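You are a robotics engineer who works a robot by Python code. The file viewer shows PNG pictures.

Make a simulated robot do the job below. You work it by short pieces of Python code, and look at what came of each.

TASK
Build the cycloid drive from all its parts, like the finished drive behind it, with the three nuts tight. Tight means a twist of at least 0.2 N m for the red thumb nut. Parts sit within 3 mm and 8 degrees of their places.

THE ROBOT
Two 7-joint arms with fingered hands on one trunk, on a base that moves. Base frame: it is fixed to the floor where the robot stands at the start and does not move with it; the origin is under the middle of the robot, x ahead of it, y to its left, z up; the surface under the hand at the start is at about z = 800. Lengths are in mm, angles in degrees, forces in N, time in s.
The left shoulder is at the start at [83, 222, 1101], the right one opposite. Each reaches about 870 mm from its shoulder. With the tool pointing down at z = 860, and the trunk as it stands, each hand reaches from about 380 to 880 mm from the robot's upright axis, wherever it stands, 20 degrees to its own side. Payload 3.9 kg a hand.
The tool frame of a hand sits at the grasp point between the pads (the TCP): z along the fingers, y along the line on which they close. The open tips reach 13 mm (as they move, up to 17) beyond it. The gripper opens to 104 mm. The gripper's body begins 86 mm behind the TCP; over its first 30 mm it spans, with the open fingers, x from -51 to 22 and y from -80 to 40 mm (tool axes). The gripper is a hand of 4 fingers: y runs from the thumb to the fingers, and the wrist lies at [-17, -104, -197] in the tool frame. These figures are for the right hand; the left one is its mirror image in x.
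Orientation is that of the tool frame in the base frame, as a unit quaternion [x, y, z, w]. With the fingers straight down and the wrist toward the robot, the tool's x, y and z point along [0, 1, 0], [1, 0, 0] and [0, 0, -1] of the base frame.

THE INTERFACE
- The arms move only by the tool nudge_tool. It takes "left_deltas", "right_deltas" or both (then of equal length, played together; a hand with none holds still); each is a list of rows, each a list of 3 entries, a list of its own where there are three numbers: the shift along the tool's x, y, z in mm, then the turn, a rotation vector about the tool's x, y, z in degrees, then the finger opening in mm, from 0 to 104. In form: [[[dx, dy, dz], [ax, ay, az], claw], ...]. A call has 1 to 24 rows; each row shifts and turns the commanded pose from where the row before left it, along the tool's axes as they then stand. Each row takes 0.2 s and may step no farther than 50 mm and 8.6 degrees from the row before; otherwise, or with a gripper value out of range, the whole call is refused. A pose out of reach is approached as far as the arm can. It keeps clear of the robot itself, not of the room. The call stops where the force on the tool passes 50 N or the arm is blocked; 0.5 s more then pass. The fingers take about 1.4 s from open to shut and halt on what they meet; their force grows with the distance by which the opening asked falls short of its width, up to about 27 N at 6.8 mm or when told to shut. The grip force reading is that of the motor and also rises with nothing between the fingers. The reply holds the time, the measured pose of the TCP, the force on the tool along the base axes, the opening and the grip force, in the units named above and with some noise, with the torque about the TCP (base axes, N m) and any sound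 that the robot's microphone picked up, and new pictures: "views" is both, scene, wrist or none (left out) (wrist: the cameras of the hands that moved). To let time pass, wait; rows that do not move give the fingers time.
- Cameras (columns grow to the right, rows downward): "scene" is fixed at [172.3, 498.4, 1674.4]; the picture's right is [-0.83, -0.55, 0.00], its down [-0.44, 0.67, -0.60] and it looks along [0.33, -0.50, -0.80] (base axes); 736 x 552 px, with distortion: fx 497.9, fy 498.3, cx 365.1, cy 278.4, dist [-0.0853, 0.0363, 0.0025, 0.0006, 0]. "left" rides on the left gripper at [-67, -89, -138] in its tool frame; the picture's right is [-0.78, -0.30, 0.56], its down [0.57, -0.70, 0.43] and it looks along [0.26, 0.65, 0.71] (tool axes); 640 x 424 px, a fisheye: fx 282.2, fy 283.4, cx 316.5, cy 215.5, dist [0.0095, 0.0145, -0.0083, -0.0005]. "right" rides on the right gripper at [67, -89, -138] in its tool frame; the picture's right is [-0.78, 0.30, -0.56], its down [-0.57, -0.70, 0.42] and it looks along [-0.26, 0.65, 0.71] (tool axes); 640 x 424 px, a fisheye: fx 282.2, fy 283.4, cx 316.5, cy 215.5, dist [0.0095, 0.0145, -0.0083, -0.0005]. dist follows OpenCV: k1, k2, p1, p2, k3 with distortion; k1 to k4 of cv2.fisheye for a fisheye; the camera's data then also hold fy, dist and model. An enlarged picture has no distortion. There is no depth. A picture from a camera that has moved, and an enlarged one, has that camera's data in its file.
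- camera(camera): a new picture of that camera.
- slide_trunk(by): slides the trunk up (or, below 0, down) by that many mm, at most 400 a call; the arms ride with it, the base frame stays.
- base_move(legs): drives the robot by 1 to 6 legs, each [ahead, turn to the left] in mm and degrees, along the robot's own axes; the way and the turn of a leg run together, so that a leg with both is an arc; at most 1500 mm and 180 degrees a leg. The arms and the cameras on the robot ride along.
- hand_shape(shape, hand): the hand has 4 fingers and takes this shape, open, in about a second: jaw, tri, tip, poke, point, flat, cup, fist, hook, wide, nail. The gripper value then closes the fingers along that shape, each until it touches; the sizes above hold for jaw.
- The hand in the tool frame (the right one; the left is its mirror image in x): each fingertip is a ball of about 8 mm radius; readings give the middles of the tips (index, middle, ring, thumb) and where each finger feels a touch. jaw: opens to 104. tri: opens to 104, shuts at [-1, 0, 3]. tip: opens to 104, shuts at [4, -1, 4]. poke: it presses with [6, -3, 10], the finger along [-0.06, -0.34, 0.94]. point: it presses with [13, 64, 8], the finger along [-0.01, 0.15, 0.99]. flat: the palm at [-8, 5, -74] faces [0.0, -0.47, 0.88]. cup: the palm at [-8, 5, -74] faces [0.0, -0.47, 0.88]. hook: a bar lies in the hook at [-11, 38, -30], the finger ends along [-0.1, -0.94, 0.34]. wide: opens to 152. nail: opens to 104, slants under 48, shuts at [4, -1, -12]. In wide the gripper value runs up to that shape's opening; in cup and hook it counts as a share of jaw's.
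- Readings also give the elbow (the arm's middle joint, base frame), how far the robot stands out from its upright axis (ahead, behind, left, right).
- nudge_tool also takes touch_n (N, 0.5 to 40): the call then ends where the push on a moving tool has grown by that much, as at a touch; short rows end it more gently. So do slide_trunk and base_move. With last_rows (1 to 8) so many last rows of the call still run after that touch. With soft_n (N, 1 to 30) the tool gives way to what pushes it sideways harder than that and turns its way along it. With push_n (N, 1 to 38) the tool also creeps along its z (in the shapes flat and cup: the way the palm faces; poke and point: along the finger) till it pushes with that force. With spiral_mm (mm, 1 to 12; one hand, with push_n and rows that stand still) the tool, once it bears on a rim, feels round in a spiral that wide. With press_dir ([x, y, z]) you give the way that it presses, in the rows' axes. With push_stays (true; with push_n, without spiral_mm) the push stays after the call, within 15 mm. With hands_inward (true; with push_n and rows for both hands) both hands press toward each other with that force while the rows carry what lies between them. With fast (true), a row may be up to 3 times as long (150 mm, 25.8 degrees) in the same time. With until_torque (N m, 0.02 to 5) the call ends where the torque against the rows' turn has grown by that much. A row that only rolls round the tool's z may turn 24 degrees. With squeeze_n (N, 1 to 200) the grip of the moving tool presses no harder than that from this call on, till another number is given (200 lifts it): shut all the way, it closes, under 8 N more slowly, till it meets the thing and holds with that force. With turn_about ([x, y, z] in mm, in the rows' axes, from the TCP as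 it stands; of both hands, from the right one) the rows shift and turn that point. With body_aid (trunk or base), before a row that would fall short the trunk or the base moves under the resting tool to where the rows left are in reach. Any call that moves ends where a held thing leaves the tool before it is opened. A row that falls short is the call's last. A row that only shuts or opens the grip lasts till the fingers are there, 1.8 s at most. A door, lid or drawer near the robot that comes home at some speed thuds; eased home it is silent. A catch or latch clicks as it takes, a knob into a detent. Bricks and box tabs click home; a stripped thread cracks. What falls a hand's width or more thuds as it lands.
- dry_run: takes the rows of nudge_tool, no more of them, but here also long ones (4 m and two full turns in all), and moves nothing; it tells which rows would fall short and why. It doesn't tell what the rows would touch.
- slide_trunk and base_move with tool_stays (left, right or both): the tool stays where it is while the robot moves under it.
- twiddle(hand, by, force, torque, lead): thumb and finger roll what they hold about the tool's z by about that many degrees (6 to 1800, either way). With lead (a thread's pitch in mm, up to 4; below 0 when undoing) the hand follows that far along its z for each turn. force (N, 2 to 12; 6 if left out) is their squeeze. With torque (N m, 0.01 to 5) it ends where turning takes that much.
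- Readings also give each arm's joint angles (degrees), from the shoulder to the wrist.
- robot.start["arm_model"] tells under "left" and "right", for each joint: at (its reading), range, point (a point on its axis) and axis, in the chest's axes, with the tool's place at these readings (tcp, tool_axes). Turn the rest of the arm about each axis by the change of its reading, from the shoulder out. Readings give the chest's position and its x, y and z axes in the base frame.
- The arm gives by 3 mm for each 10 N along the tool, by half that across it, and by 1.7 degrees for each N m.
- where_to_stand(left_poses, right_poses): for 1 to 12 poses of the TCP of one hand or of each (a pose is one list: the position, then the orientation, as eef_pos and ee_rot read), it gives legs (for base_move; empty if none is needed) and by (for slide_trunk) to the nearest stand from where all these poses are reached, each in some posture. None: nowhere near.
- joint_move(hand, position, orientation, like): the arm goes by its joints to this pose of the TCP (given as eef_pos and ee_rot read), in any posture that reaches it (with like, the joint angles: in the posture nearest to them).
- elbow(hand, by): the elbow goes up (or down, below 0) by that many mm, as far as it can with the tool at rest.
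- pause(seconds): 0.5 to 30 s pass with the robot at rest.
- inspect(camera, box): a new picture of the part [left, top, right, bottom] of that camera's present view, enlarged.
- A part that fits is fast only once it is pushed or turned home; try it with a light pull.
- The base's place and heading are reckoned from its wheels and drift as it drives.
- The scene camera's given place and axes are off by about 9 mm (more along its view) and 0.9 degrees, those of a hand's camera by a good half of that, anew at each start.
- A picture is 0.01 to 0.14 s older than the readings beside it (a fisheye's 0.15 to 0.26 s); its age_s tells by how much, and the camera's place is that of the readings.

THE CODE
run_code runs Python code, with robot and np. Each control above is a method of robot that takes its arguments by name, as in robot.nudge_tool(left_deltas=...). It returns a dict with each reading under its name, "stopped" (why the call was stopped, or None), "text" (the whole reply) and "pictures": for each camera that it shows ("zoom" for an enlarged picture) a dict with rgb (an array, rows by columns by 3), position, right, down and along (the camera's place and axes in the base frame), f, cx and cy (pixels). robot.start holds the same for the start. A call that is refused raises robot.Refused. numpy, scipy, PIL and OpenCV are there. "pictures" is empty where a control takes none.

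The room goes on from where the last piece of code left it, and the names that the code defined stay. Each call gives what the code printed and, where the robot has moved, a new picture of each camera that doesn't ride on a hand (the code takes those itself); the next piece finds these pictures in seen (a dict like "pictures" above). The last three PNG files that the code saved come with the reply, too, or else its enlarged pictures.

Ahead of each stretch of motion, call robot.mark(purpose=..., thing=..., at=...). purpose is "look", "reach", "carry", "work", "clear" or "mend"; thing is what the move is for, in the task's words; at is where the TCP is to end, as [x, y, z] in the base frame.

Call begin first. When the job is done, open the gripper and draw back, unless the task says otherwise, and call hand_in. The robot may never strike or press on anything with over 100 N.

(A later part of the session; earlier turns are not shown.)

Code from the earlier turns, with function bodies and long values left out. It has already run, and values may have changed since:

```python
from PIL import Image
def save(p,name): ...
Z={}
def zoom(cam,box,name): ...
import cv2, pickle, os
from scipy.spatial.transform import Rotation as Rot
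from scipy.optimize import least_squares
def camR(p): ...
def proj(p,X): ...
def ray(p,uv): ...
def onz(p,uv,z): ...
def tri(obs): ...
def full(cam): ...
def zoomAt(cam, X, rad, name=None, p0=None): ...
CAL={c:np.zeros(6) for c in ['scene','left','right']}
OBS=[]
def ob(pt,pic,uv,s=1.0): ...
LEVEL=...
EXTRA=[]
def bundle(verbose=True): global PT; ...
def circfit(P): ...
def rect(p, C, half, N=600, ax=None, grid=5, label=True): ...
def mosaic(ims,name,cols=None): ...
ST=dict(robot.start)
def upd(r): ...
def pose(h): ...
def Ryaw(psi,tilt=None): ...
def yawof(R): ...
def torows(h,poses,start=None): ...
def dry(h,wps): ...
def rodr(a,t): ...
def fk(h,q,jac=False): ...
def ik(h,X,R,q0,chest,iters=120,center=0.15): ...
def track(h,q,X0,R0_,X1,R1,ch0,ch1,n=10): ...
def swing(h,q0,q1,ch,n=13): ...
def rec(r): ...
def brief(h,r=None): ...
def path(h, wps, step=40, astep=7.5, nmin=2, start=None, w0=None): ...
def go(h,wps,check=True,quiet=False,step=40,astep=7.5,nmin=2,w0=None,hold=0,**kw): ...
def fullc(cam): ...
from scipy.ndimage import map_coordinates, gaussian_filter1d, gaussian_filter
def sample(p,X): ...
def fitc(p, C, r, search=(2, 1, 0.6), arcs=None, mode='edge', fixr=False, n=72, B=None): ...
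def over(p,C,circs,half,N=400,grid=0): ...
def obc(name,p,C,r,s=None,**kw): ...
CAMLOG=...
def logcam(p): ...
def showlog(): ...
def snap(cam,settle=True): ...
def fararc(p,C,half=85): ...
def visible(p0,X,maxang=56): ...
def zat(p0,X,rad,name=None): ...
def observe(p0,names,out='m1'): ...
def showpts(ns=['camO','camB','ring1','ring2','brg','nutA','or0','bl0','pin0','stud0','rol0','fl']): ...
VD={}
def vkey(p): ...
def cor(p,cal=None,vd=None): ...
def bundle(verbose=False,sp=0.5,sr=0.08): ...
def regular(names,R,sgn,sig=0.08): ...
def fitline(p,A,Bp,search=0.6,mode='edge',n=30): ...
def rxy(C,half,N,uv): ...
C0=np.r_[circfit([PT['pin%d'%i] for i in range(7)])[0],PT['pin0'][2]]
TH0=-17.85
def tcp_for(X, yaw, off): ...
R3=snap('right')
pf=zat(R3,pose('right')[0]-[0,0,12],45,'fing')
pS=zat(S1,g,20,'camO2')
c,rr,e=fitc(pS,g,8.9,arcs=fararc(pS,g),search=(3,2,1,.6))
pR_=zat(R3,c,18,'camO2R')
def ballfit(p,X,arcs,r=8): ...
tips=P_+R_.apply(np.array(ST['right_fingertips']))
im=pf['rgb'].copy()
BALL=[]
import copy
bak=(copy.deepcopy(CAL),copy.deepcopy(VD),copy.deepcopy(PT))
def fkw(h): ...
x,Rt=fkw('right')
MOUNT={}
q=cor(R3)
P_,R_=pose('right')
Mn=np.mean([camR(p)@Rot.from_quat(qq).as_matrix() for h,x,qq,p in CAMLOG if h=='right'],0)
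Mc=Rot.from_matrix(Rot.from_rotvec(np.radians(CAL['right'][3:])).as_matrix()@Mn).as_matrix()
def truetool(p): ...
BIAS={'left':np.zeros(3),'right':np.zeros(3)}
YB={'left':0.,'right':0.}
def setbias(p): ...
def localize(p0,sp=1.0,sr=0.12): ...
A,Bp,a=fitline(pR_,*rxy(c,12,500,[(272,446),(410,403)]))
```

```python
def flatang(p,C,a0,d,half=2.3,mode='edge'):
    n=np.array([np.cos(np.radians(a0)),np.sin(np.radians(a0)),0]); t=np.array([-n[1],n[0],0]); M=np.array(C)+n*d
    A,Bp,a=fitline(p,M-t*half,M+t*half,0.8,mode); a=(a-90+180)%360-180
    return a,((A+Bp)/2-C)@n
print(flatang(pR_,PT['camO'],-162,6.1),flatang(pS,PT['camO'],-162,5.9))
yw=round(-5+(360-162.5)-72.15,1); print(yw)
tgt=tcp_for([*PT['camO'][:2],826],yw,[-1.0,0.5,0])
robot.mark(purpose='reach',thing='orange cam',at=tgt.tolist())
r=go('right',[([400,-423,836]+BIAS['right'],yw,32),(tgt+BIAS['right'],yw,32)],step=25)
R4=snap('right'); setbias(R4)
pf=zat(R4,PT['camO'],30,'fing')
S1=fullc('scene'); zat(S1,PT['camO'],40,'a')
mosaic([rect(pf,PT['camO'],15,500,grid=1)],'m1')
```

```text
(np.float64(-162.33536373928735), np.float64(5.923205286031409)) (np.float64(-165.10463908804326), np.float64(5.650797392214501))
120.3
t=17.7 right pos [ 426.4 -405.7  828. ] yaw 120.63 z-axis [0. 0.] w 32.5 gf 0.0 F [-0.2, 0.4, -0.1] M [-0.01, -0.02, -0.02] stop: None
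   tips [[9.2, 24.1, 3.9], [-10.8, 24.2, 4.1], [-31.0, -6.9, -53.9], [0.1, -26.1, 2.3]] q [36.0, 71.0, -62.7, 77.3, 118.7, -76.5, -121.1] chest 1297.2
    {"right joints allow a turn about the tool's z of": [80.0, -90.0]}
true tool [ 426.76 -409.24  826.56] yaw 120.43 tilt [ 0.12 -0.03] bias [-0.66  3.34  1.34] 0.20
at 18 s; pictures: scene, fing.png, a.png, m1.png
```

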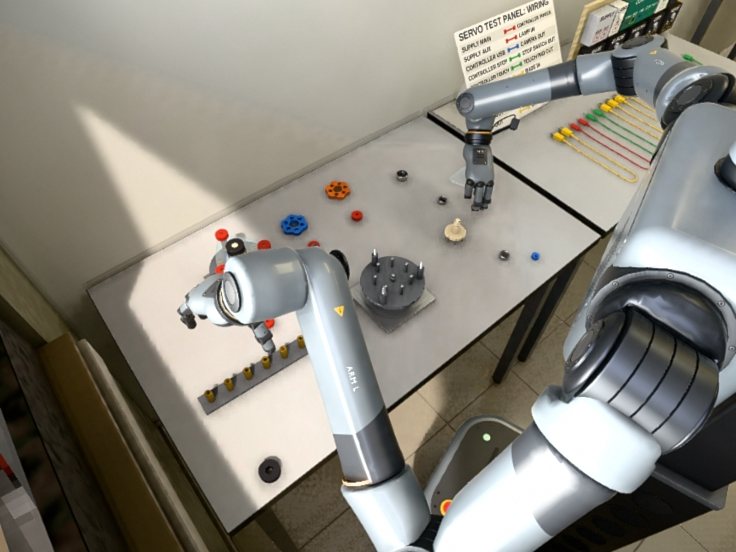

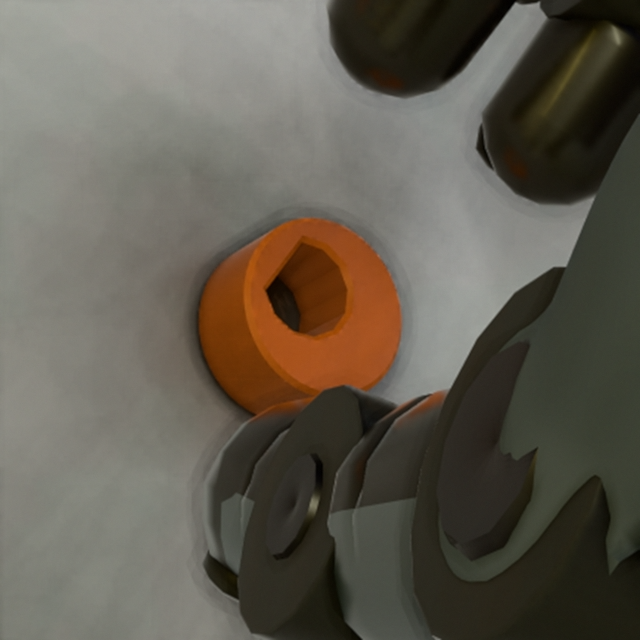

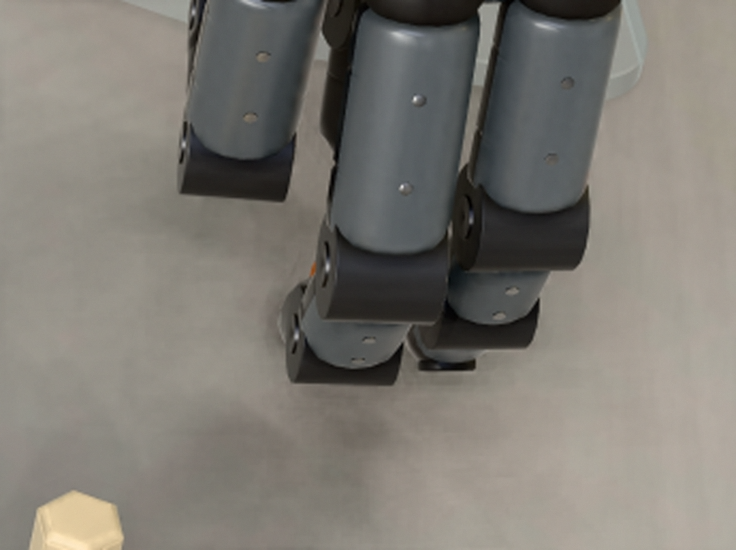

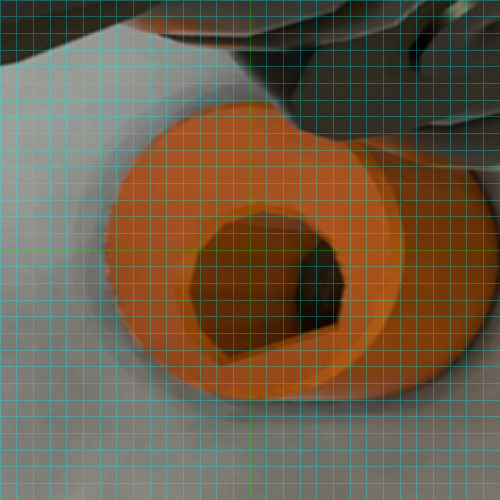

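```python
def rel(h,segs,quiet=False,**kw):
    # segs: (shift in base axes, yaw change, width, rows)
    p,R=pose(h); poses=[]
    for d,dy,w,n in segs:
        for i in range(n):
            p=p+np.array(d,float)/n; R=Rot.from_rotvec([0,0,np.radians(dy/n)])*R; poses.append((p,R,w))
    r=rec(robot.nudge_tool(**{h+'_deltas':torows(h,poses)},**kw))
    if not quiet: brief(h,r)
    return r
x,R=truetool(R4); d=tcp_for(PT['camO'],yawof(R),[-1.0,0.8,0])-x; d[2]=-12; print(d)
robot.mark(purpose='reach',thing='orange cam',at=[426,-407,810])
r=rel('right',[(d,0,32,3),([0,0,-9],0,32,9)],touch_n=2.0)
print(r['text'][:200])
R5=snap('right'); brief('right'); setbias(R5)
pf=zat(R5,PT['camO'],30,'fing'); print(fitc(pf,PT['camO'],8.8,arcs=fararc(pf,PT['camO'],60),fixr=True))
```

```text
[ -0.72   0.49 -12.  ]
t=19.7 right pos [ 425.8 -404.9  812.7] yaw 120.63 z-axis [0. 0.] w 32.3 gf 0.1 F [0.5, 0.3, 1.6] M [-0.04, 0.01, -0.03] stop: stopped in row 5 (right hand): the force on the tool changed by as much as was asked; the commanded pose now lies on the row's line, as far along as the tool got
   tips [[9.2, 24.1, 3.9], [-10.8, 24.2, 4.1], [-31.0, -6.9, -53.9], [0.1, -26.1, 2.3]] q [35.4, 69.2, -62.9, 75.4, 117.9, -75.9, -122.0] chest 1297.2
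    {'right_touch': [None, None, None, [4.7, -28.5, 13.3]], "right joints allow a turn about the tool's z of": [80.0, -90.0], 'stopped in row 5 (right hand)': "the force on the tool changed by as much as was asked; the commanded pose now lies on the row's line, as far along as the tool got"}
t: 19.7
left_eef_pos: [534.4, 285.5, 1065.9]
left_ee_rot: [0.707, 0.707, 0.0, -0.002]
left_wrist_force: [0.9, -0.5, 0.6]
left_moment: [0.0, -0.03, 0.01]
left_width: 103.5
left_grasp_force: 0.0
left_sh
t=20.2 right pos [ 425.8 -405.   812.7] yaw 120.63 z-axis [0. 0.] w 32.3 gf 0.1 F [-1.2, 0.1, 0.5] M [-0.02, 0.0, -0.04] stop: None
   tips [[9.2, 24.1, 3.9], [-10.8, 24.2, 4.1], [-31.0, -6.9, -53.9], [0.1, -26.1, 2.3]] q [35.4, 69.2, -62.8, 75.3, 117.9, -75.9, -122.0] chest 1297.2
true tool [ 425.85 -406.55  812.78] yaw 120.43 tilt [ 0.2  -0.04] bias [-0.05  1.55 -0.08] 0.20
(array([ 427.04, -406.09,  807.49]), 8.8, 0.04281035469809875)
at 20 s; pictures: scene, fing.png
```

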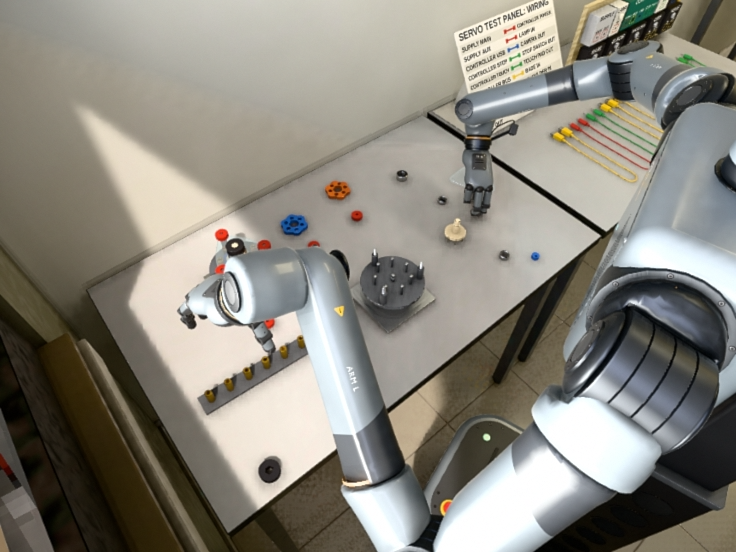

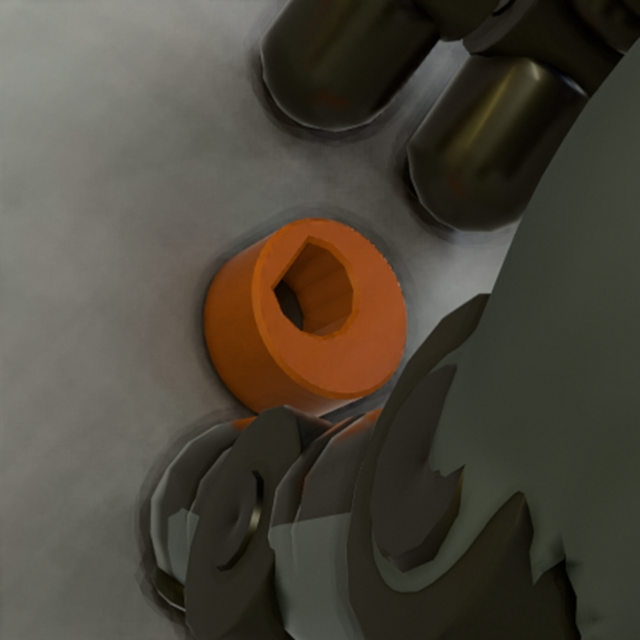

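```python
robot.mark(purpose='reach',thing='orange cam',at=[426,-405,813])
r=rel('right',[([0,0,0],0,0,1)],squeeze_n=8)
r=rec(robot.pause(seconds=0.5)); brief('right',r)
R6=snap('right',False); setbias(R6)
pf=zat(R6,truetool(R6)[0]-[0,0,5],24,'fing')
```

```text
t=22.1 right pos [ 426.1 -404.9  812.6] yaw 120.63 z-axis [0.11 0.03] w 10.8 gf 7.6 F [0.3, -0.1, 0.1] M [-0.01, -0.03, 0.01] stop: None
   tips [[8.0, 14.4, 2.9], [-11.6, 10.4, 4.4], [-29.5, -7.7, -59.8], [0.1, -13.5, 4.0]] q [35.4, 69.1, -62.8, 75.3, 117.9, -75.9, -122.1] chest 1297.2
    {'left_mean force': [0.14, 0.01, 0.03], 'right_mean force': [0.04, -0.14, 0.86], 'right_touch': [[5.2, 8.6, 3.3], [-5.7, 7.9, 3.5], None, [-0.9, -5.9, 2.6]], "right joints allow a turn about the tool's z of": [80.0, -90.0]}
t=22.6 right pos [ 426.1 -404.9  812.6] yaw 120.63 z-axis [0.11 0.03] w 10.9 gf 7.6 F [-0.1, 0.7, 0.3] M [0.03, 0.01, -0.01] stop: None
   tips [[8.0, 14.4, 2.9], [-11.6, 10.4, 4.4], [-30.4, -5.5, -62.8], [0.1, -13.5, 4.0]] q [35.4, 69.1, -62.8, 75.3, 117.9, -75.9, -122.1] chest 1297.2
    {'left_mean force': [-0.3, 0.03, -0.22], 'right_mean force': [-0.12, 0.03, -0.02], 'right_touch': [[4.6, 8.8, 3.1], [-5.8, 8.4, 4.3], None, [-0.7, -5.8, 2.4]]}
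true tool [ 426.09 -406.45  812.65] yaw 120.45 tilt [0.19 0.  ] bias [ 0.01  1.55 -0.05] 0.18
at 23 s; pictures: scene, fing.png
```

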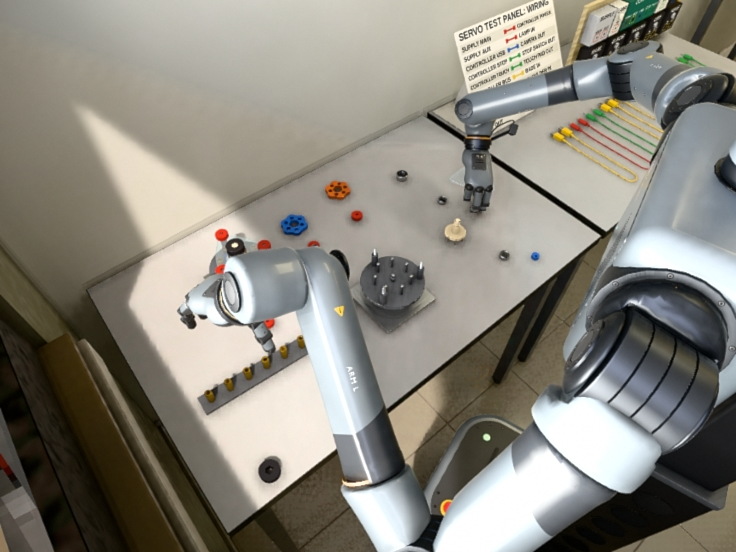

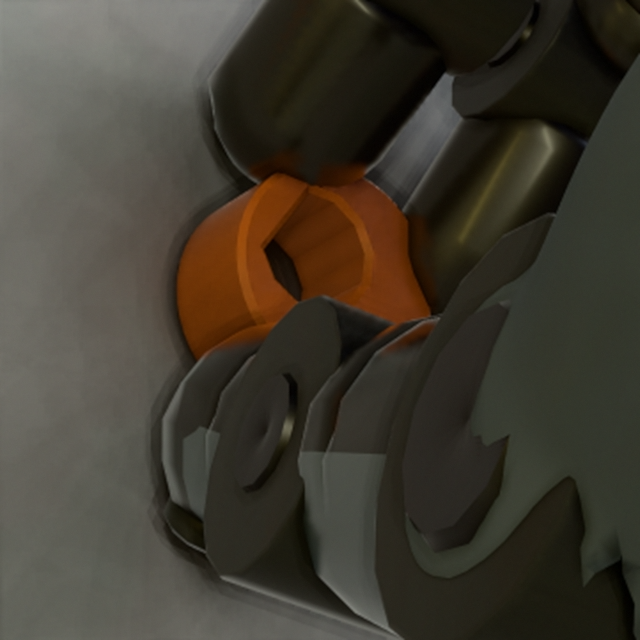

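```python
HT=np.array([[0,1,0],[1,0,0],[0,0,-1.]])   # tool axes -> level hand frame (x: thumb to fingers, y: left, z: up)
def inhand(p,h=None):
    cpos,Mc=MOUNT[h or p['cam']]; q=dict(p); q['position']=HT@cpos; q['right'],q['down'],q['along']=Mc@HT; q['corrected']=True; return q
def arc(r,z,a0=0,a1=360,c=(0,0),n=None):
    n=n or max(6,int(abs(a1-a0)/360*2*np.pi*r*2)); t=np.radians(np.linspace(a0,a1,n))
    return np.c_[c[0]+r*np.cos(t),c[1]+r*np.sin(t),np.full(n,float(z))]
def seg(a,b,n=14): return np.linspace(np.array(a,float),np.array(b,float),n)
def place(M,x):  # x: position, yaw, tilt about x, tilt about y
    return (Rot.from_rotvec(np.radians([x[4],x[5],0]))*Rot.from_rotvec([0,0,np.radians(x[3])])).apply(M)+x[:3]
def edgefit(views,x0,sig=(3,3,.3,10,.01,.01),search=(1.5,1,.6,.4),thr=0.25):
    # views: (picture, polylines of the model[, mask function on pixels])
    x=np.array(x0,float); x0=x.copy(); sig=np.array(sig,float)
    for s in search:
        data=[]
        for v in views:
            q=cor(v[0]); im=q['rgb'].astype(np.float32); H,W=im.shape[:2]; sc=q['f']/((x[:3]-q['position'])@q['along'])
            for M in v[1]:
                uv=proj(q,place(M,x)); t=np.gradient(uv,axis=0); t/=np.linalg.norm(t,axis=1)[:,None]+1e-9; nr=np.c_[-t[:,1],t[:,0]]
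                k=np.arange(-s*sc-4,s*sc+4,0.25); U=uv[:,None]+nr[:,None]*k[None,:,None]
                val=sum(np.stack([map_coordinates(im[...,c],[U[...,1]+dd*t[:,1:2],U[...,0]+dd*t[:,0:1]],order=1,mode='nearest') for c in range(3)],-1) for dd in(-1,0,1))/3
                g=np.linalg.norm(gaussian_filter1d(val,5,axis=1,order=1),axis=2); g=np.sqrt(g)*np.exp(-.5*(k/(s*sc))**2); g[:,np.abs(k)>s*sc]=0
                ok=(uv[:,0]>3)&(uv[:,0]<W-3)&(uv[:,1]>3)&(uv[:,1]<H-3)&(g.max(1)>thr)
                if len(v)>2: ok&=v[2](uv)
                data.append((q,M[ok],(uv+nr*k[g.argmax(1)][:,None])[ok],nr[ok],sc))
        def res(y): return np.concatenate([((proj(q,place(M,y))-T)*nr).sum(1)/sc/0.1 for q,M,T,nr,sc in data if len(M)]+[(y-x0)/sig])
        so=least_squares(res,x,loss='cauchy',f_scale=max(1,s*2)); x=so.x
    e=np.abs(so.fun[:-6])*0.1
    return x,float(np.median(e)),float((e<0.15).mean())
def draw(p,Ms,x=None,col=(0,255,0),im=None):
    im=p['rgb'].copy() if im is None else im
    for M in Ms:
        for u in proj(cor(p),M if x is None else place(M,np.array(x,float))):
            if np.all(np.abs(u)<5000): cv2.circle(im,(int(round(u[0])),int(round(u[1]))),1,col,-1)
    return im
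def polymask(*polys):
    def f(uv):
        return np.array([not any(cv2.pointPolygonTest(np.array(pl,np.float32),(float(u[0]),float(u[1])),False)>=0 for pl in polys) for u in uv])
    return f
# orange cam model: origin top middle, +x = flat normal
def camO_model(view):  # view: direction (model angle) toward the camera
    return [arc(8.5,0),arc(5.05,0,48,312,(2.5,0)),seg((6,-3.4,0),(6,3.4,0)),arc(9,-9.5,view-80,view+80),arc(9,-0.5,view-80,view+80)]
pc=Z['camO_last']
pfH=inhand(pf)
msk=polymask([(190,360),(300,290),(345,295),(440,315),(640,200),(640,640),(100,640)],[(240,180),(290,170),(330,190),(370,175),(410,205),(420,290),(445,320),(640,200),(640,0),(200,0)])
xO,e,fr=edgefit([(pfH,camO_model(145-77),msk)],[1.5,-0.5,-3.3,77,0,0],sig=(3,3,.3,10,.01,.01)); print(xO,e,fr)
x2,e,fr=edgefit([(pfH,camO_model(145-77),msk)],xO,sig=(3,3,3,10,5,5),search=(.6,.4,.3)); print(x2,e,fr)
mosaic([draw(pfH,camO_model(145-77),xO),draw(pfH,camO_model(145-77),x2)],'m1')
```

```text
[ 3.65 -0.19 -4.67 94.11 -0.   -0.  ] 0.024804385448794066 0.7890625
[ 3.74 -0.26 -4.82 94.75  0.14 -0.47] 0.0191337141390139 0.8503937007874016
at 23 s; pictures: m1.png
```

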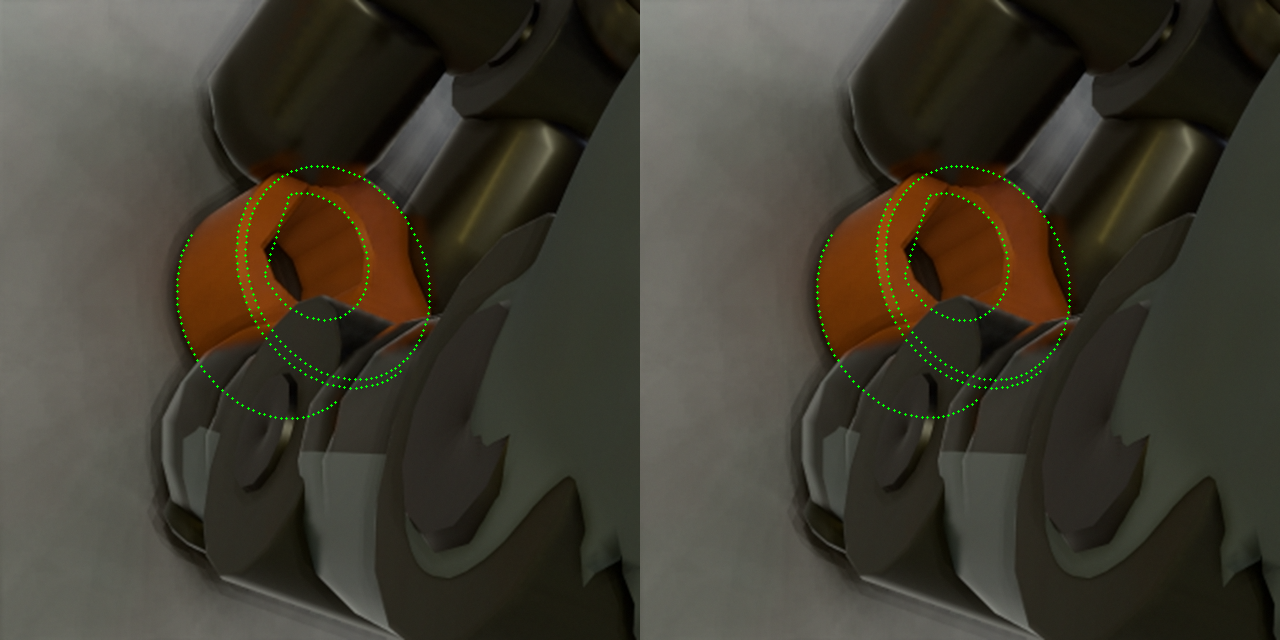

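```python
def edgefit(views,x0,sig=(3,3,.1,10,.01,.01),search=(1.5,1,.6,.4),thr=0.25):
    x=np.array(x0,float); x0=x.copy(); sig=np.array(sig,float)
    for s in search:
        data=[]
        for v in views:
            q=cor(v[0]); im=q['rgb'].astype(np.float32); H,W=im.shape[:2]; sc=q['f']/((x[:3]-q['position'])@q['along'])
            for M in v[1]:
                uv=proj(q,place(M,x)); t=np.gradient(uv,axis=0); t/=np.linalg.norm(t,axis=1)[:,None]+1e-9; nr=np.c_[-t[:,1],t[:,0]]
                k=np.arange(-s*sc-4,s*sc+4,0.25); U=uv[:,None]+nr[:,None]*k[None,:,None]
                val=sum(np.stack([map_coordinates(im[...,c],[U[...,1]+dd*t[:,1:2],U[...,0]+dd*t[:,0:1]],order=1,mode='nearest') for c in range(3)],-1) for dd in(-1,0,1))/3
                g=np.linalg.norm(gaussian_filter1d(val,5,axis=1,order=1),axis=2); g=np.sqrt(g)*np.exp(-.5*(k/(s*sc))**2); g[:,np.abs(k)>s*sc]=0
                ok=(uv[:,0]>3)&(uv[:,0]<W-3)&(uv[:,1]>3)&(uv[:,1]<H-3)&(g.max(1)>thr)
                if len(v)>2: ok&=v[2](uv)
                data.append((q,M[ok],(uv+nr*k[g.argmax(1)][:,None])[ok],nr[ok],sc))
        def dat(y): return np.concatenate([((proj(q,place(M,y))-T)*nr).sum(1)/sc for q,M,T,nr,sc in data if len(M)])
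        fs=max(0.1,s*0.3)
        def res(y):
            d=dat(y); return np.r_[np.sign(d)*fs*np.sqrt(np.log1p((d/fs)**2))/0.3,(y-x0)/sig]
        x=least_squares(res,x).x
    e=np.abs(dat(x))
    return x,round(float(np.median(e)),3),round(float((e<0.15).mean()),2)
mosaic([rect(pfH,[2,0,-3.3],12,600,grid=1)],'m1')
```

```text
at 23 s; pictures: m1.png
```

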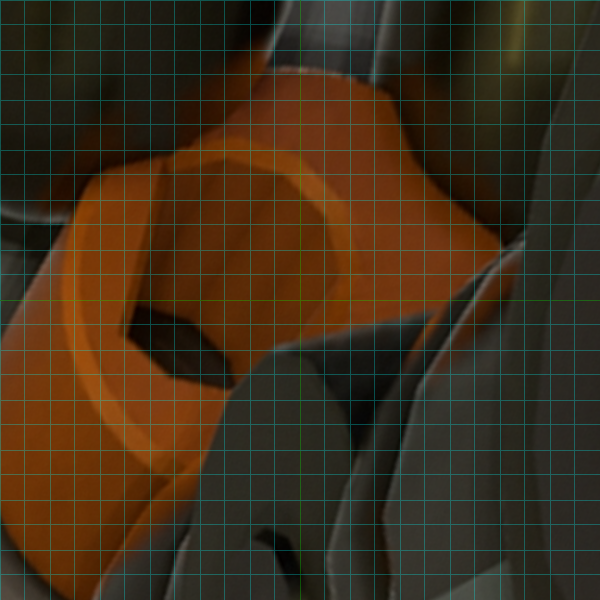

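```python
xO,e,fr=edgefit([(pfH,camO_model(145-77)[:3],msk)],[2.8,0.4,-3.3,77.9,0,0],sig=(1,1,.05,2,.01,.01),search=(.6,.4,.3)); print(xO,e,fr)
EXTRA.append(lambda cal,X:(X['or0'][2]-809.6)/0.2)
bundle(False,sp=0.8,sr=0.1); showpts()
def basec():
    global C0
    C0=np.mean([PT['pin%d'%i] for i in range(7)],0); return C0
basec()
def Hpt(x,yaw): return Rot.from_rotvec([0,0,np.radians(yaw)]).apply(x)
holeH=place(np.array([[2.5,0,0.]]),xO)[0]; yw=TH0+90-xO[3]; print(holeH,yw)
tgt=C0-Hpt(holeH,yw); tgt[2]=908
robot.mark(purpose='carry',thing='orange cam',at=tgt.tolist())
P_,R_=pose('right')
r=go('right',[(P_+[0,2,30],120,0),([435,-340,925],95,0),([455,-140,945],15,0),([tgt[0],tgt[1]-3,935],yw+1,0),(tgt,yw,0)])
R7=snap('right'); setbias(R7); save(R7,'r.png')
pb=zat(R7,C0-[0,0,3],52,'fing')
```

```text
[ 2.85  0.35 -3.3  77.93  0.    0.  ] 0.035 0.93
cost 33.1 n 408
{'scene': array([ -2.66,  -1.01, -11.29,  -0.73,  -0.52,  -0.41]), 'left': array([ 7.39, -1.8 , -2.54, -0.21, -0.61,  0.31]), 'right': array([ 2.11,  2.42, -2.33,  0.32,  0.14, -0.04])}
sd [2.75 1.36 1.63 0.05 0.11 0.13 1.58 1.74 1.54 0.18 0.17 0.15 0.65 0.76 0.68 0.11 0.11 0.13]
[]
camO [ 426.57 -407.4   809.7 ]; camB [ 238.89 -331.29  809.64]; ring1 [ 301.03 -293.28  810.01]; ring2 [ 506.88 -376.69  809.95]; brg [ 638.21 -398.18  815.91]; nutA [ 655.2  -208.86  814.9 ]; or0 [ 770.4  -264.34  809.59]; bl0 [ 784.96 -115.49  809.59]; pin0 [483.54 -84.54 885.36]; stud0 [517.72 -70.59 908.52]; rol0 [619.97 338.97 837.85]; fl [ 425.1  -280.57  862.72]; 
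(array([462.51, -52.92]), np.float64(38.002310867753046)) 39.99558234745951
[ 3.37  2.79 -3.3 ] -5.782149157680195
t=27.2 right pos [460.8 -54.8 907.3] yaw -6.24 z-axis [ 0.15 -0.17] w 10.8 gf 7.4 F [-0.6, -0.3, 0.8] M [-0.01, 0.01, 0.01] stop: None
   tips [[8.0, 14.4, 2.9], [-11.6, 11.7, 3.6], [-30.7, -5.1, -64.1], [0.7, -11.5, 3.6]] q [27.8, 40.8, -69.3, 120.3, 2.2, -85.5, 86.3] chest 1298.6
    {'right_touch': [[5.0, 9.5, 4.4], [-6.6, 8.0, 4.2], None, [0.0, -6.3, 3.7]], "right joints allow a turn about the tool's z of": [40.0, -270.0]}
true tool [459.53 -55.67 908.49] yaw -6.30 tilt [ 0.09 -0.15] bias [ 1.37  0.67 -1.29] 0.06
at 28 s; pictures: scene, r.png, fing.png
```

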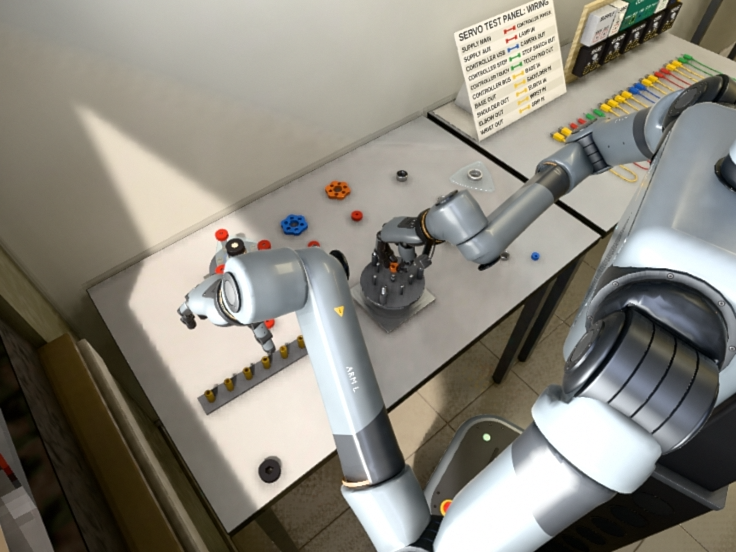

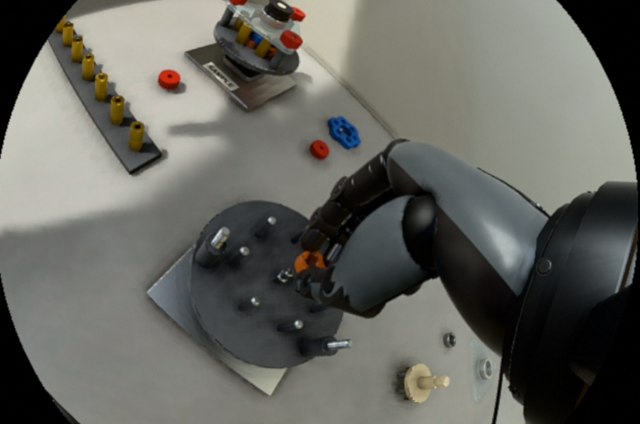

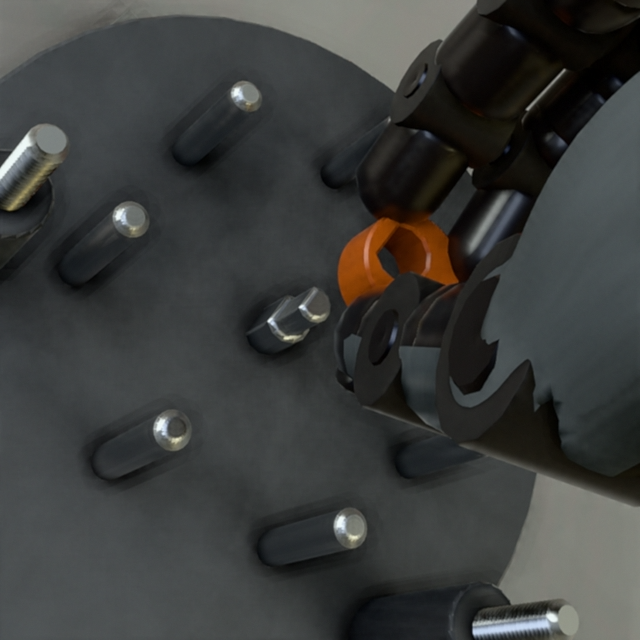

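```python
def seepins(p0,pins,studs=(),out='m1',search=(1.5,1,.6,.4)):
    ims=[]
    for n in ['pin%d'%i for i in pins]+['stud%d'%i for i in studs]:
        if not visible(p0,PT[n]): continue
        p=zat(p0,PT[n],12); r0=1.25 if n[0]=='p' else 1.9
        c,rr=obc(n,p,PT[n],r0,mode='edge',search=search,s=max(.6,0.1*p['f']/np.linalg.norm(PT[n]-p['position'])))
        ims.append(over(p,PT[n],[(c,rr)],5,200))
    mosaic(ims,out)
seepins(R7,[2,3,4,5],[1,2])
zat(R7,PT['shex']-[0,0,40],80,'a')
pf=zat(R7,truetool(R7)[0]-[0,0,5],24,'fing'); pfH=inhand(pf)
x2,e,fr=edgefit([(pfH,camO_model(145-77)[:3],msk)],xO,sig=(1,1,.05,2,.01,.01),search=(.8,.6,.4,.3)); print(x2,e,fr)
mosaic([draw(pfH,camO_model(145-77),x2)],'fing')
for i in range(7): print(fk('right',ST['right_joint angles'])[2][i]+ST['chest position'],end='')
```

```text
pin2 right [426.8  -66.27 885.38] r 1.88 e 0.08
pin3 right [429.8  -33.39 885.37] r 1.53 e 0.06
pin4 right [457.28 -14.46 885.36] r 2.21 e 0.11
pin5 right [488.34 -24.51 885.33] r 2.37 e 0.07
stud1 right [419.38 -91.65 908.51] r 1.97 e 0.00
stud2 right [449.95   4.29 908.5 ] r 2.20 e 0.07
[ 2.2   0.89 -3.3  78.29 -0.   -0.  ] 0.068 0.91
[  70.6 -153.9 1298.7][  80.13 -222.74 1300.94][ 117.21 -276.74 1244.05][ 218.3  -379.67 1098.97][ 258.98 -277.45 1073.19][ 354.81  -59.79 1104.41][ 387.83  -63.38 1060.5 ]
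at 28 s; pictures: m1.png, a.png, fing.png
```

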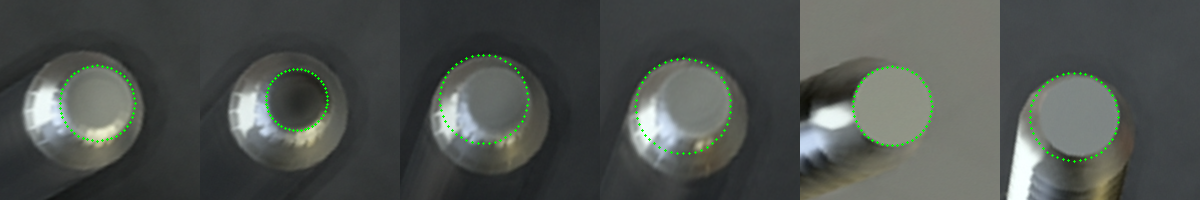

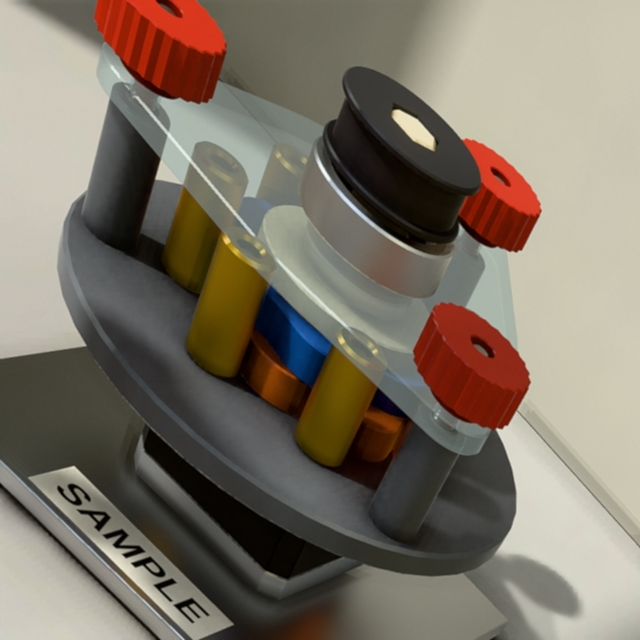

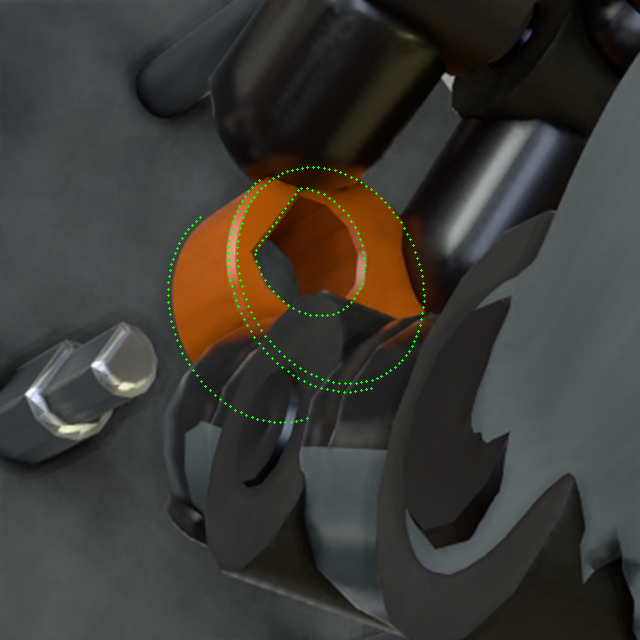

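```python
def camang(p,X): d=cor(p)['position']-X; return np.degrees(np.arctan2(d[1],d[0]))
def seepins(p0,pins,studs=(),out='m1',search=(1.2,.8,.5,.3)):
    ims=[]; OBS[:]=[o for o in OBS if not(vkey(o[1])==vkey(p0) and o[0][:3] in('pin','stu'))] if p0['cam']!='scene' else OBS
    for n in ['pin%d'%i for i in pins]+['stud%d'%i for i in studs]:
        if not visible(p0,PT[n]): continue
        p=zat(p0,PT[n],12); a=camang(p,PT[n])
        M=[arc(1.5,0,n=30),arc(2.97,-1.5,a+60,a+300,n=40)] if n[0]=='p' else [arc(1.95,0,n=40)]
        x,e,fr=edgefit([(p,M)],[*PT[n],0,0,0],sig=(2,2,.01,.01,.01,.01),search=search)
        if fr>0.55: ob(n,p,proj(cor(p),x[:3])[0],max(.6,0.08*p['f']/np.linalg.norm(PT[n]-p['position'])))
        print(n,x[:3]-PT[n],e,fr)
        u=proj(cor(p),x[:3])[0].astype(int); im=draw(p,M,x); ims.append(cv2.getRectSubPix(im,(200,200),(float(u[0]),float(u[1]))))
    mosaic(ims,out)
seepins(R7,[2,3,4,5],[1,2])
observe(R7,['nutB','nutC','bl'],'m2')
localize(R7)
```

```text
pin2 [-0.   -0.01  0.  ] 0.03 0.84
pin3 [-0.03  0.09  0.  ] 0.026 0.97
pin4 [0.04 0.16 0.  ] 0.029 0.94
pin5 [0.12 0.19 0.  ] 0.035 0.87
stud1 [-0.32  0.39  0.  ] 0.022 1.0
stud2 [-0.79  1.03  0.  ] 0.042 0.9
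nutB right [683.65 -70.2  814.88] r 3.32 e 0.05
nutC right [640.37 148.4  814.88] r 3.38 e 0.06
bl0 right [ 784.28 -114.92  809.59] r 4.83 e 0.08
bl1 right [ 766.11 -123.3   809.59] r 4.84 e 0.08
bl2 right [ 749.82 -111.8   809.58] r 4.83 e 0.05
bl3 right [751.61 -91.9  809.59] r 4.83 e 0.07
bl4 right [769.76 -83.53 809.58] r 4.83 e 0.08
bl5 right [786.08 -95.03 809.59] r 4.81 e 0.07
loc n 14 [-0.05  0.34  0.49 -0.06 -0.06 -0.06] cost 44.0
true tool [459.77 -56.   908.12] yaw -6.33 tilt [ 0.19 -0.15] bias [ 1.13  1.   -0.92] 0.09
at 28 s; pictures: m1.png, m2.png
```

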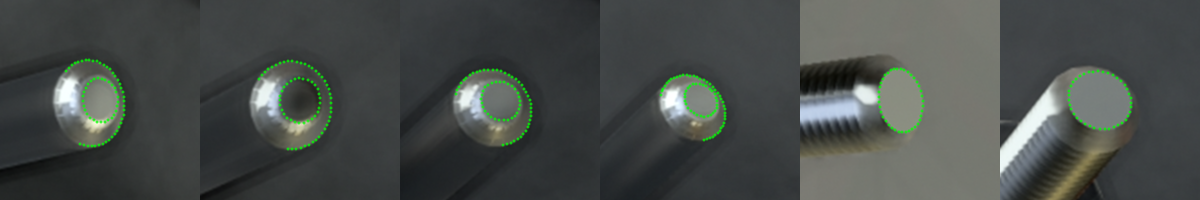

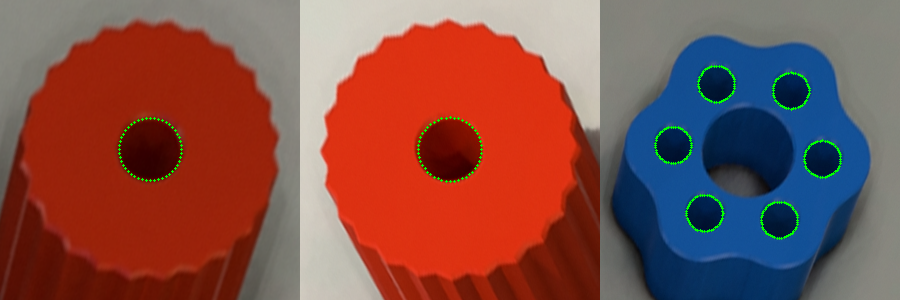

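```python
def refit(p,names,search=(1.2,.8,.5,.3)):
    ims=[]
    for n in names:
        u=proj(cor(p),PT[n])[0]; H,W=p['rgb'].shape[:2]
        OBS[:]=[o for o in OBS if not(o[0]==n and o[1] is p)]
        if not(8<u[0]<W-8 and 8<u[1]<H-8): continue
        a=camang(p,PT[n]); M=[arc(1.5,0,n=30),arc(2.97,-1.5,a+90,a+270,n=30)] if n[0]=='p' else [arc(1.95,0,n=40)]
        x,e,fr=edgefit([(p,M)],[*PT[n],0,0,0],sig=(2,2,.01,.01,.01,.01),search=search)
        ob(n,p,proj(cor(p),x[:3])[0],max(.6,0.15*p['f']/np.linalg.norm(PT[n]-p['position'])))
        q=dict(p); k=4; u=proj(cor(p),x[:3])[0]; sub=cv2.resize(cv2.getRectSubPix(p['rgb'],(41,41),(float(u[0]),float(u[1]))),None,fx=k,fy=k,interpolation=cv2.INTER_CUBIC)
        for m in M:
            for w in proj(cor(p),place(m,x))[::2]: cv2.circle(sub,tuple(((w-u)*k+81.5).round().astype(int).tolist()),0,(0,255,0),-1)
        ims.append(sub)
    return ims
allp=['pin%d'%i for i in range(7)]; alls=['stud0','stud1','stud2']
OBS[:]=[o for o in OBS if not(o[1] is Z['baseS'] and o[0][:3] in ('pin','stu'))]
ims=refit(Z['shaftS'],['pin1','pin2','pin3','pin4','pin5','pin6','stud2'])+refit(Z['baseS'],['pin0','stud0','stud1'])+refit(Z['baseR2'],allp+['stud0','stud1','stud2'])+refit(Z['pins_last'],['pin0','pin1','pin2','pin4','pin5','pin6','stud1'])
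mosaic(ims,'m1',9)
EXTRA.append(regular(alls,58,-1))
EXTRA.append(lambda cal,X:(np.mean([X[n][:2] for n in alls],0)-np.mean([X[n][:2] for n in allp],0))/0.05)
LEVEL[5]=['s1','s2','s3']
bundle(True,sp=0.8,sr=0.1); showpts(); print(basec()); setbias(R7)
print([round(float(np.degrees(np.arctan2(*(PT[n]-C0)[1::-1]))),2) for n in allp+alls])
```

```text
cost 45.5 n 461
{'scene': array([ -2.49,  -0.98, -12.25,  -0.72,  -0.49,  -0.42]), 'left': array([ 7.06, -1.49, -2.79, -0.23, -0.56,  0.3 ]), 'right': array([ 2.28,  2.26, -2.52,  0.32,  0.16, -0.05])}
sd [2.15 1.06 1.18 0.04 0.09 0.1  1.39 1.48 1.34 0.17 0.16 0.14 0.58 0.72 0.6  0.09 0.08 0.1 ]
['left', 445.5, 218.8, 1204.8] [ 0.33 -0.1  -0.18 -0.02 -0.04  0.02]
['right', 453.4, -203.6, 1283.6] [-0.64 -0.24 -0.13  0.03  0.05 -0.03]
['right', 348.3, -345.2, 1107.8] [ 0.29 -0.13  0.32 -0.04  0.05 -0.02]
['right', 288.3, -413.0, 1086.7] [ 0.16  0.29 -0.92 -0.04 -0.03 -0.02]
['right', 339.6, -559.8, 974.2] [ 0.17  0.33  0.49  0.08 -0.03  0.03]
['right', 378.6, 20.7, 1044.5] [ 0.13 -0.09 -0.02 -0.01 -0.02  0.03]
[('pin2', 'right', [0.4, -4.7])]
camO [ 426.58 -407.25  809.63]; camB [ 238.76 -331.09  809.58]; ring1 [ 300.95 -293.05  809.97]; ring2 [ 506.95 -376.54  809.89]; brg [ 638.37 -398.06  815.84]; nutA [ 655.42 -208.58  814.88]; or0 [ 770.6  -264.13  809.58]; bl0 [ 785.27 -115.15  809.61]; pin0 [483.61 -84.29 886.24]; stud0 [517.8  -70.35 909.04]; rol0 [620.03 339.6  838.1 ]; fl [ 425.08 -280.37  862.72]; 
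(array([462.51, -52.7 ]), np.float64(37.98593887894708)) 40.00044409093409
[462.52 -52.72 886.16]
true tool [459.7  -55.72 908.94] yaw -6.28 tilt [ 0.09 -0.17] bias [ 1.2   0.72 -1.74] 0.04
[-56.26, -107.72, -159.03, 149.43, 97.99, 46.59, -4.85, -17.69, -137.71, 102.34]
at 28 s; pictures: m1.png
```

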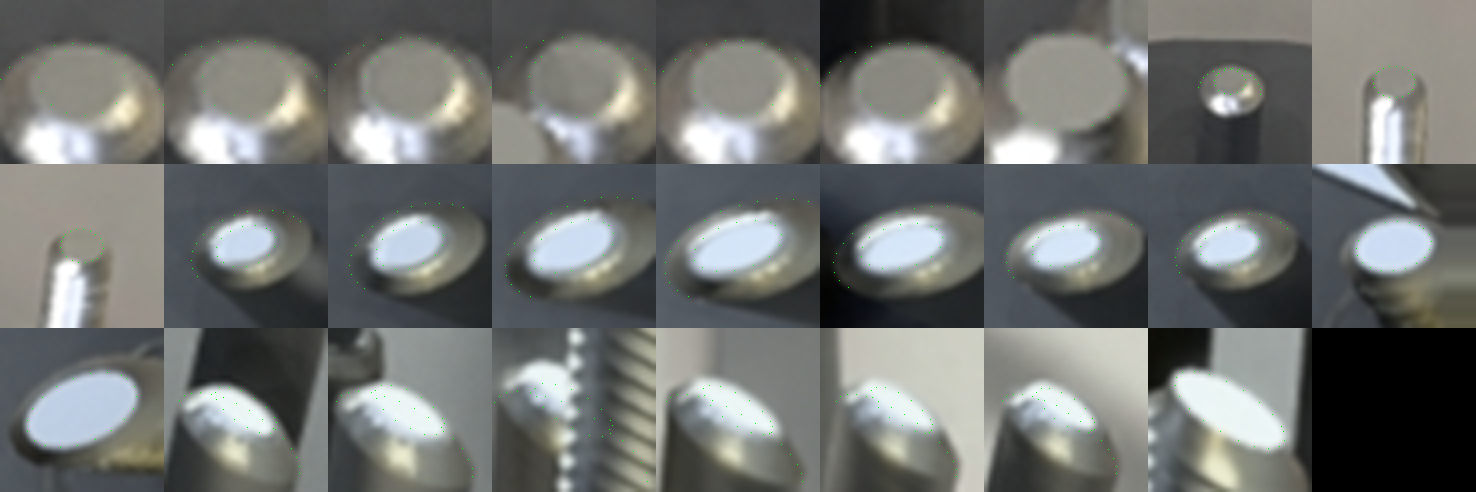

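```python
OBS[:]=[o for o in OBS if not(o[0]=='pin2' and o[1] is Z['pins_last'])]
TH0=-17.69; ZP=858.1
robot.mark(purpose='carry',thing='orange cam',at=[460,-55,872])
r=rel('right',[([-0.64,0.41,-10],0.4,0,2),([0,0,-15],0,0,4)],touch_n=3)
R8=snap('right'); brief('right'); seepins(R8,[2,3,4,5],[1,2]); localize(R8)
pf=zat(R8,truetool(R8)[0]-[0,0,8],26,'fing'); pfH=inhand(pf)
x2,e,fr=edgefit([(pfH,camO_model(145-77)[:3],msk)],[2.65,.5,-3.95,78.2,0,0],sig=(1,1,.05,2,.01,.01),search=(.8,.6,.4,.3)); print(x2,e,fr)
def toW(p0,X):
    x,R=truetool(p0); return x+R.apply(np.atleast_2d(X)@HT)
print('hole',toW(R8,place(np.array([[2.5,0,0.],[2.5,0,-10]]),x2))-[*C0[:2],ZP])
```

```text
t=29.3 right pos [459.2 -54.6 884. ] yaw -5.68 z-axis [ 0.08 -0.08] w 8.3 gf 8.6 F [0.1, -0.1, 0.2] M [-0.01, 0.05, 0.01] stop: None
   tips [[7.9, 14.3, 3.4], [-10.5, 10.9, 4.3], [-29.8, -3.8, -63.1], [-1.0, -11.6, 2.6]] q [26.6, 40.2, -70.7, 117.0, 0.1, -82.1, 86.9] chest 1298.6
    {'right_touch': [[5.2, 9.3, 4.6], [-6.3, 8.3, 5.8], None, [-1.0, -7.4, 5.4]], "right joints allow a turn about the tool's z of": [50.0, -80.0]}
t=29.8 right pos [459.2 -54.6 884.1] yaw -5.68 z-axis [ 0.08 -0.08] w 8.6 gf 8.0 F [0.2, -0.8, -0.2] M [0.01, -0.01, -0.02] stop: None
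   tips [[7.9, 14.3, 3.4], [-10.5, 10.9, 4.3], [-29.8, -3.8, -63.1], [-1.0, -11.6, 2.6]] q [26.6, 40.2, -70.7, 117.0, 0.1, -82.1, 86.9] chest 1298.6
pin2 [-1.36  0.26 -0.  ] 0.028 0.86
pin3 [-1.4   0.18 -0.  ] 0.024 1.0
pin4 [-1.45  0.04 -0.  ] 0.017 0.89
pin5 [-1.63  0.08 -0.  ] 0.039 0.83
stud1 [-1.48  0.6  -0.  ] 0.005 1.0
stud2 [-1.46 -0.05 -0.  ] 0.022 0.95
loc n 6 [ 0.45 -1.1   0.22 -0.03 -0.01  0.07] cost 1.5
true tool [459.03 -55.4  884.81] yaw -5.72 tilt [-0.03 -0.1 ] bias [ 0.17  0.8  -0.71] 0.05
[ 1.95  0.56 -3.95 78.33 -0.   -0.  ] 0.07 0.94
hole [[-0.75  0.06 22.75]
 [-0.75  0.04 12.75]]
at 30 s; pictures: scene, m1.png, fing.png
```

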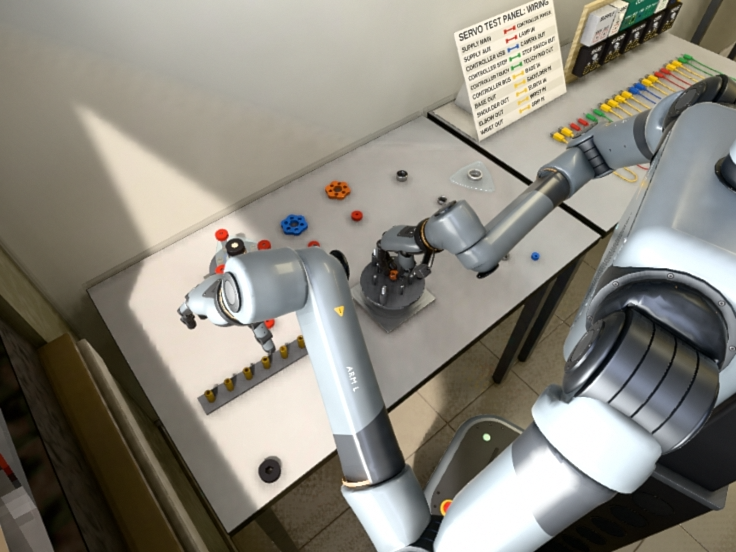

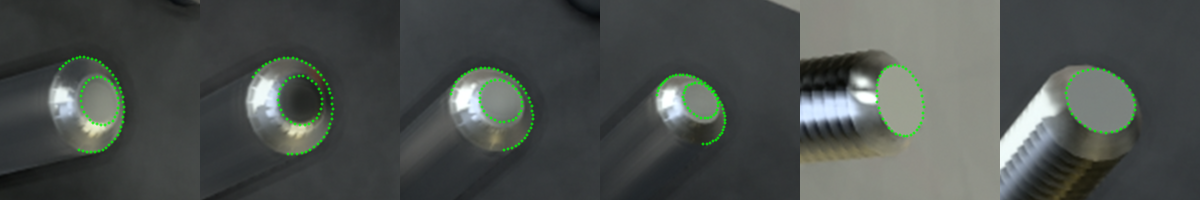

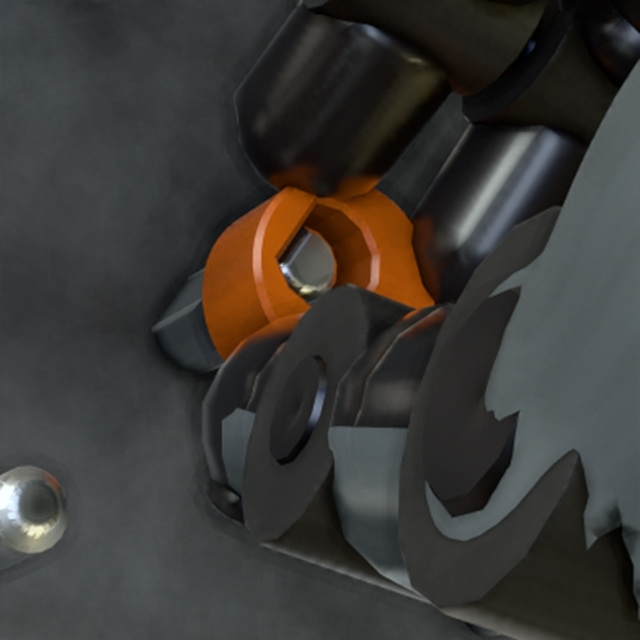

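```python
robot.mark(purpose='carry',thing='orange cam',at=[460,-55,872])
r=rel('right',[([0.25,0.25,-2],0,0,1),([0,0,-12],0,0,6)],touch_n=3)
R9=snap('right'); brief('right'); seepins(R9,[2,3,4,5],[1,2]); localize(R9)
pf=zat(R9,C0-[0,0,20],26,'fing')
x2,e,fr=edgefit([(pf,camO_model(145-77),)],[*(C0[:2]-Hpt([2.5,0,0],TH0+90)[:2]),ZP+10,TH0+90,0,0],sig=(.2,.2,3,2,.01,.01),search=(1.5,.8,.6,.4,.3)); print(x2,e,fr)
mosaic([draw(pf,camO_model(145-77),x2)],'fing')
```

```text
t=31.4 right pos [460.  -53.7 877. ] yaw -5.68 z-axis [ 0.08 -0.08] w 9.3 gf 7.8 F [-0.8, -0.8, 1.7] M [-0.01, -0.01, -0.02] stop: stopped in row 5 (right hand): the force on the tool changed by as much as was asked; the commanded pose now lies on the row's line, as far along as the tool got
   tips [[8.2, 11.1, 3.4], [-11.2, 9.9, 2.6], [-29.8, -3.8, -63.1], [1.6, -6.5, 0.8]] q [26.2, 39.9, -71.0, 116.0, -0.5, -81.3, 87.1] chest 1298.6
    {'right_touch': [[5.5, 6.0, 4.2], [-7.1, 5.6, 10.5], None, [1.8, -2.8, 4.3]], "right joints allow a turn about the tool's z of": [50.0, -80.0], 'stopped in row 5 (right hand)': "the force on the tool changed by as much as was asked; the commanded pose now lies on the row's line, as far along as the tool got"}
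t=31.9 right pos [460.1 -53.7 877.5] yaw -5.68 z-axis [ 0.08 -0.08] w 6.4 gf 5.2 F [-1.1, -0.1, 1.5] M [-0.01, -0.03, 0.01] stop: None
   tips [[8.2, 11.1, 3.4], [-11.2, 9.9, 2.6], [-29.8, -3.8, -63.1], [0.0, -8.7, 2.5]] q [26.2, 39.9, -71.0, 116.1, -0.5, -81.3, 87.1] chest 1298.6
pin2 [0.72 0.32 0.  ] 0.039 0.87
pin3 [0.69 0.78 0.  ] 0.055 0.97
pin4 [1.12 0.92 0.  ] 0.046 0.89
pin5 [1.48 0.78 0.  ] 0.048 0.81
stud1 [ 0.59 -0.02  0.  ] 0.029 1.0
stud2 [-0.05  0.23 -0.  ] 0.067 0.71
loc n 6 [-0.01  0.56  1.25  0.24 -0.05  0.09] cost 33.7
true tool [458.6  -55.23 878.61] yaw -5.84 tilt [-0.09 -0.25] bias [ 1.5   1.53 -1.11] 0.16
[461.85 -55.03 867.42  72.08   0.     0.  ] 0.06 0.83
at 32 s; pictures: scene, m1.png, fing.png
```

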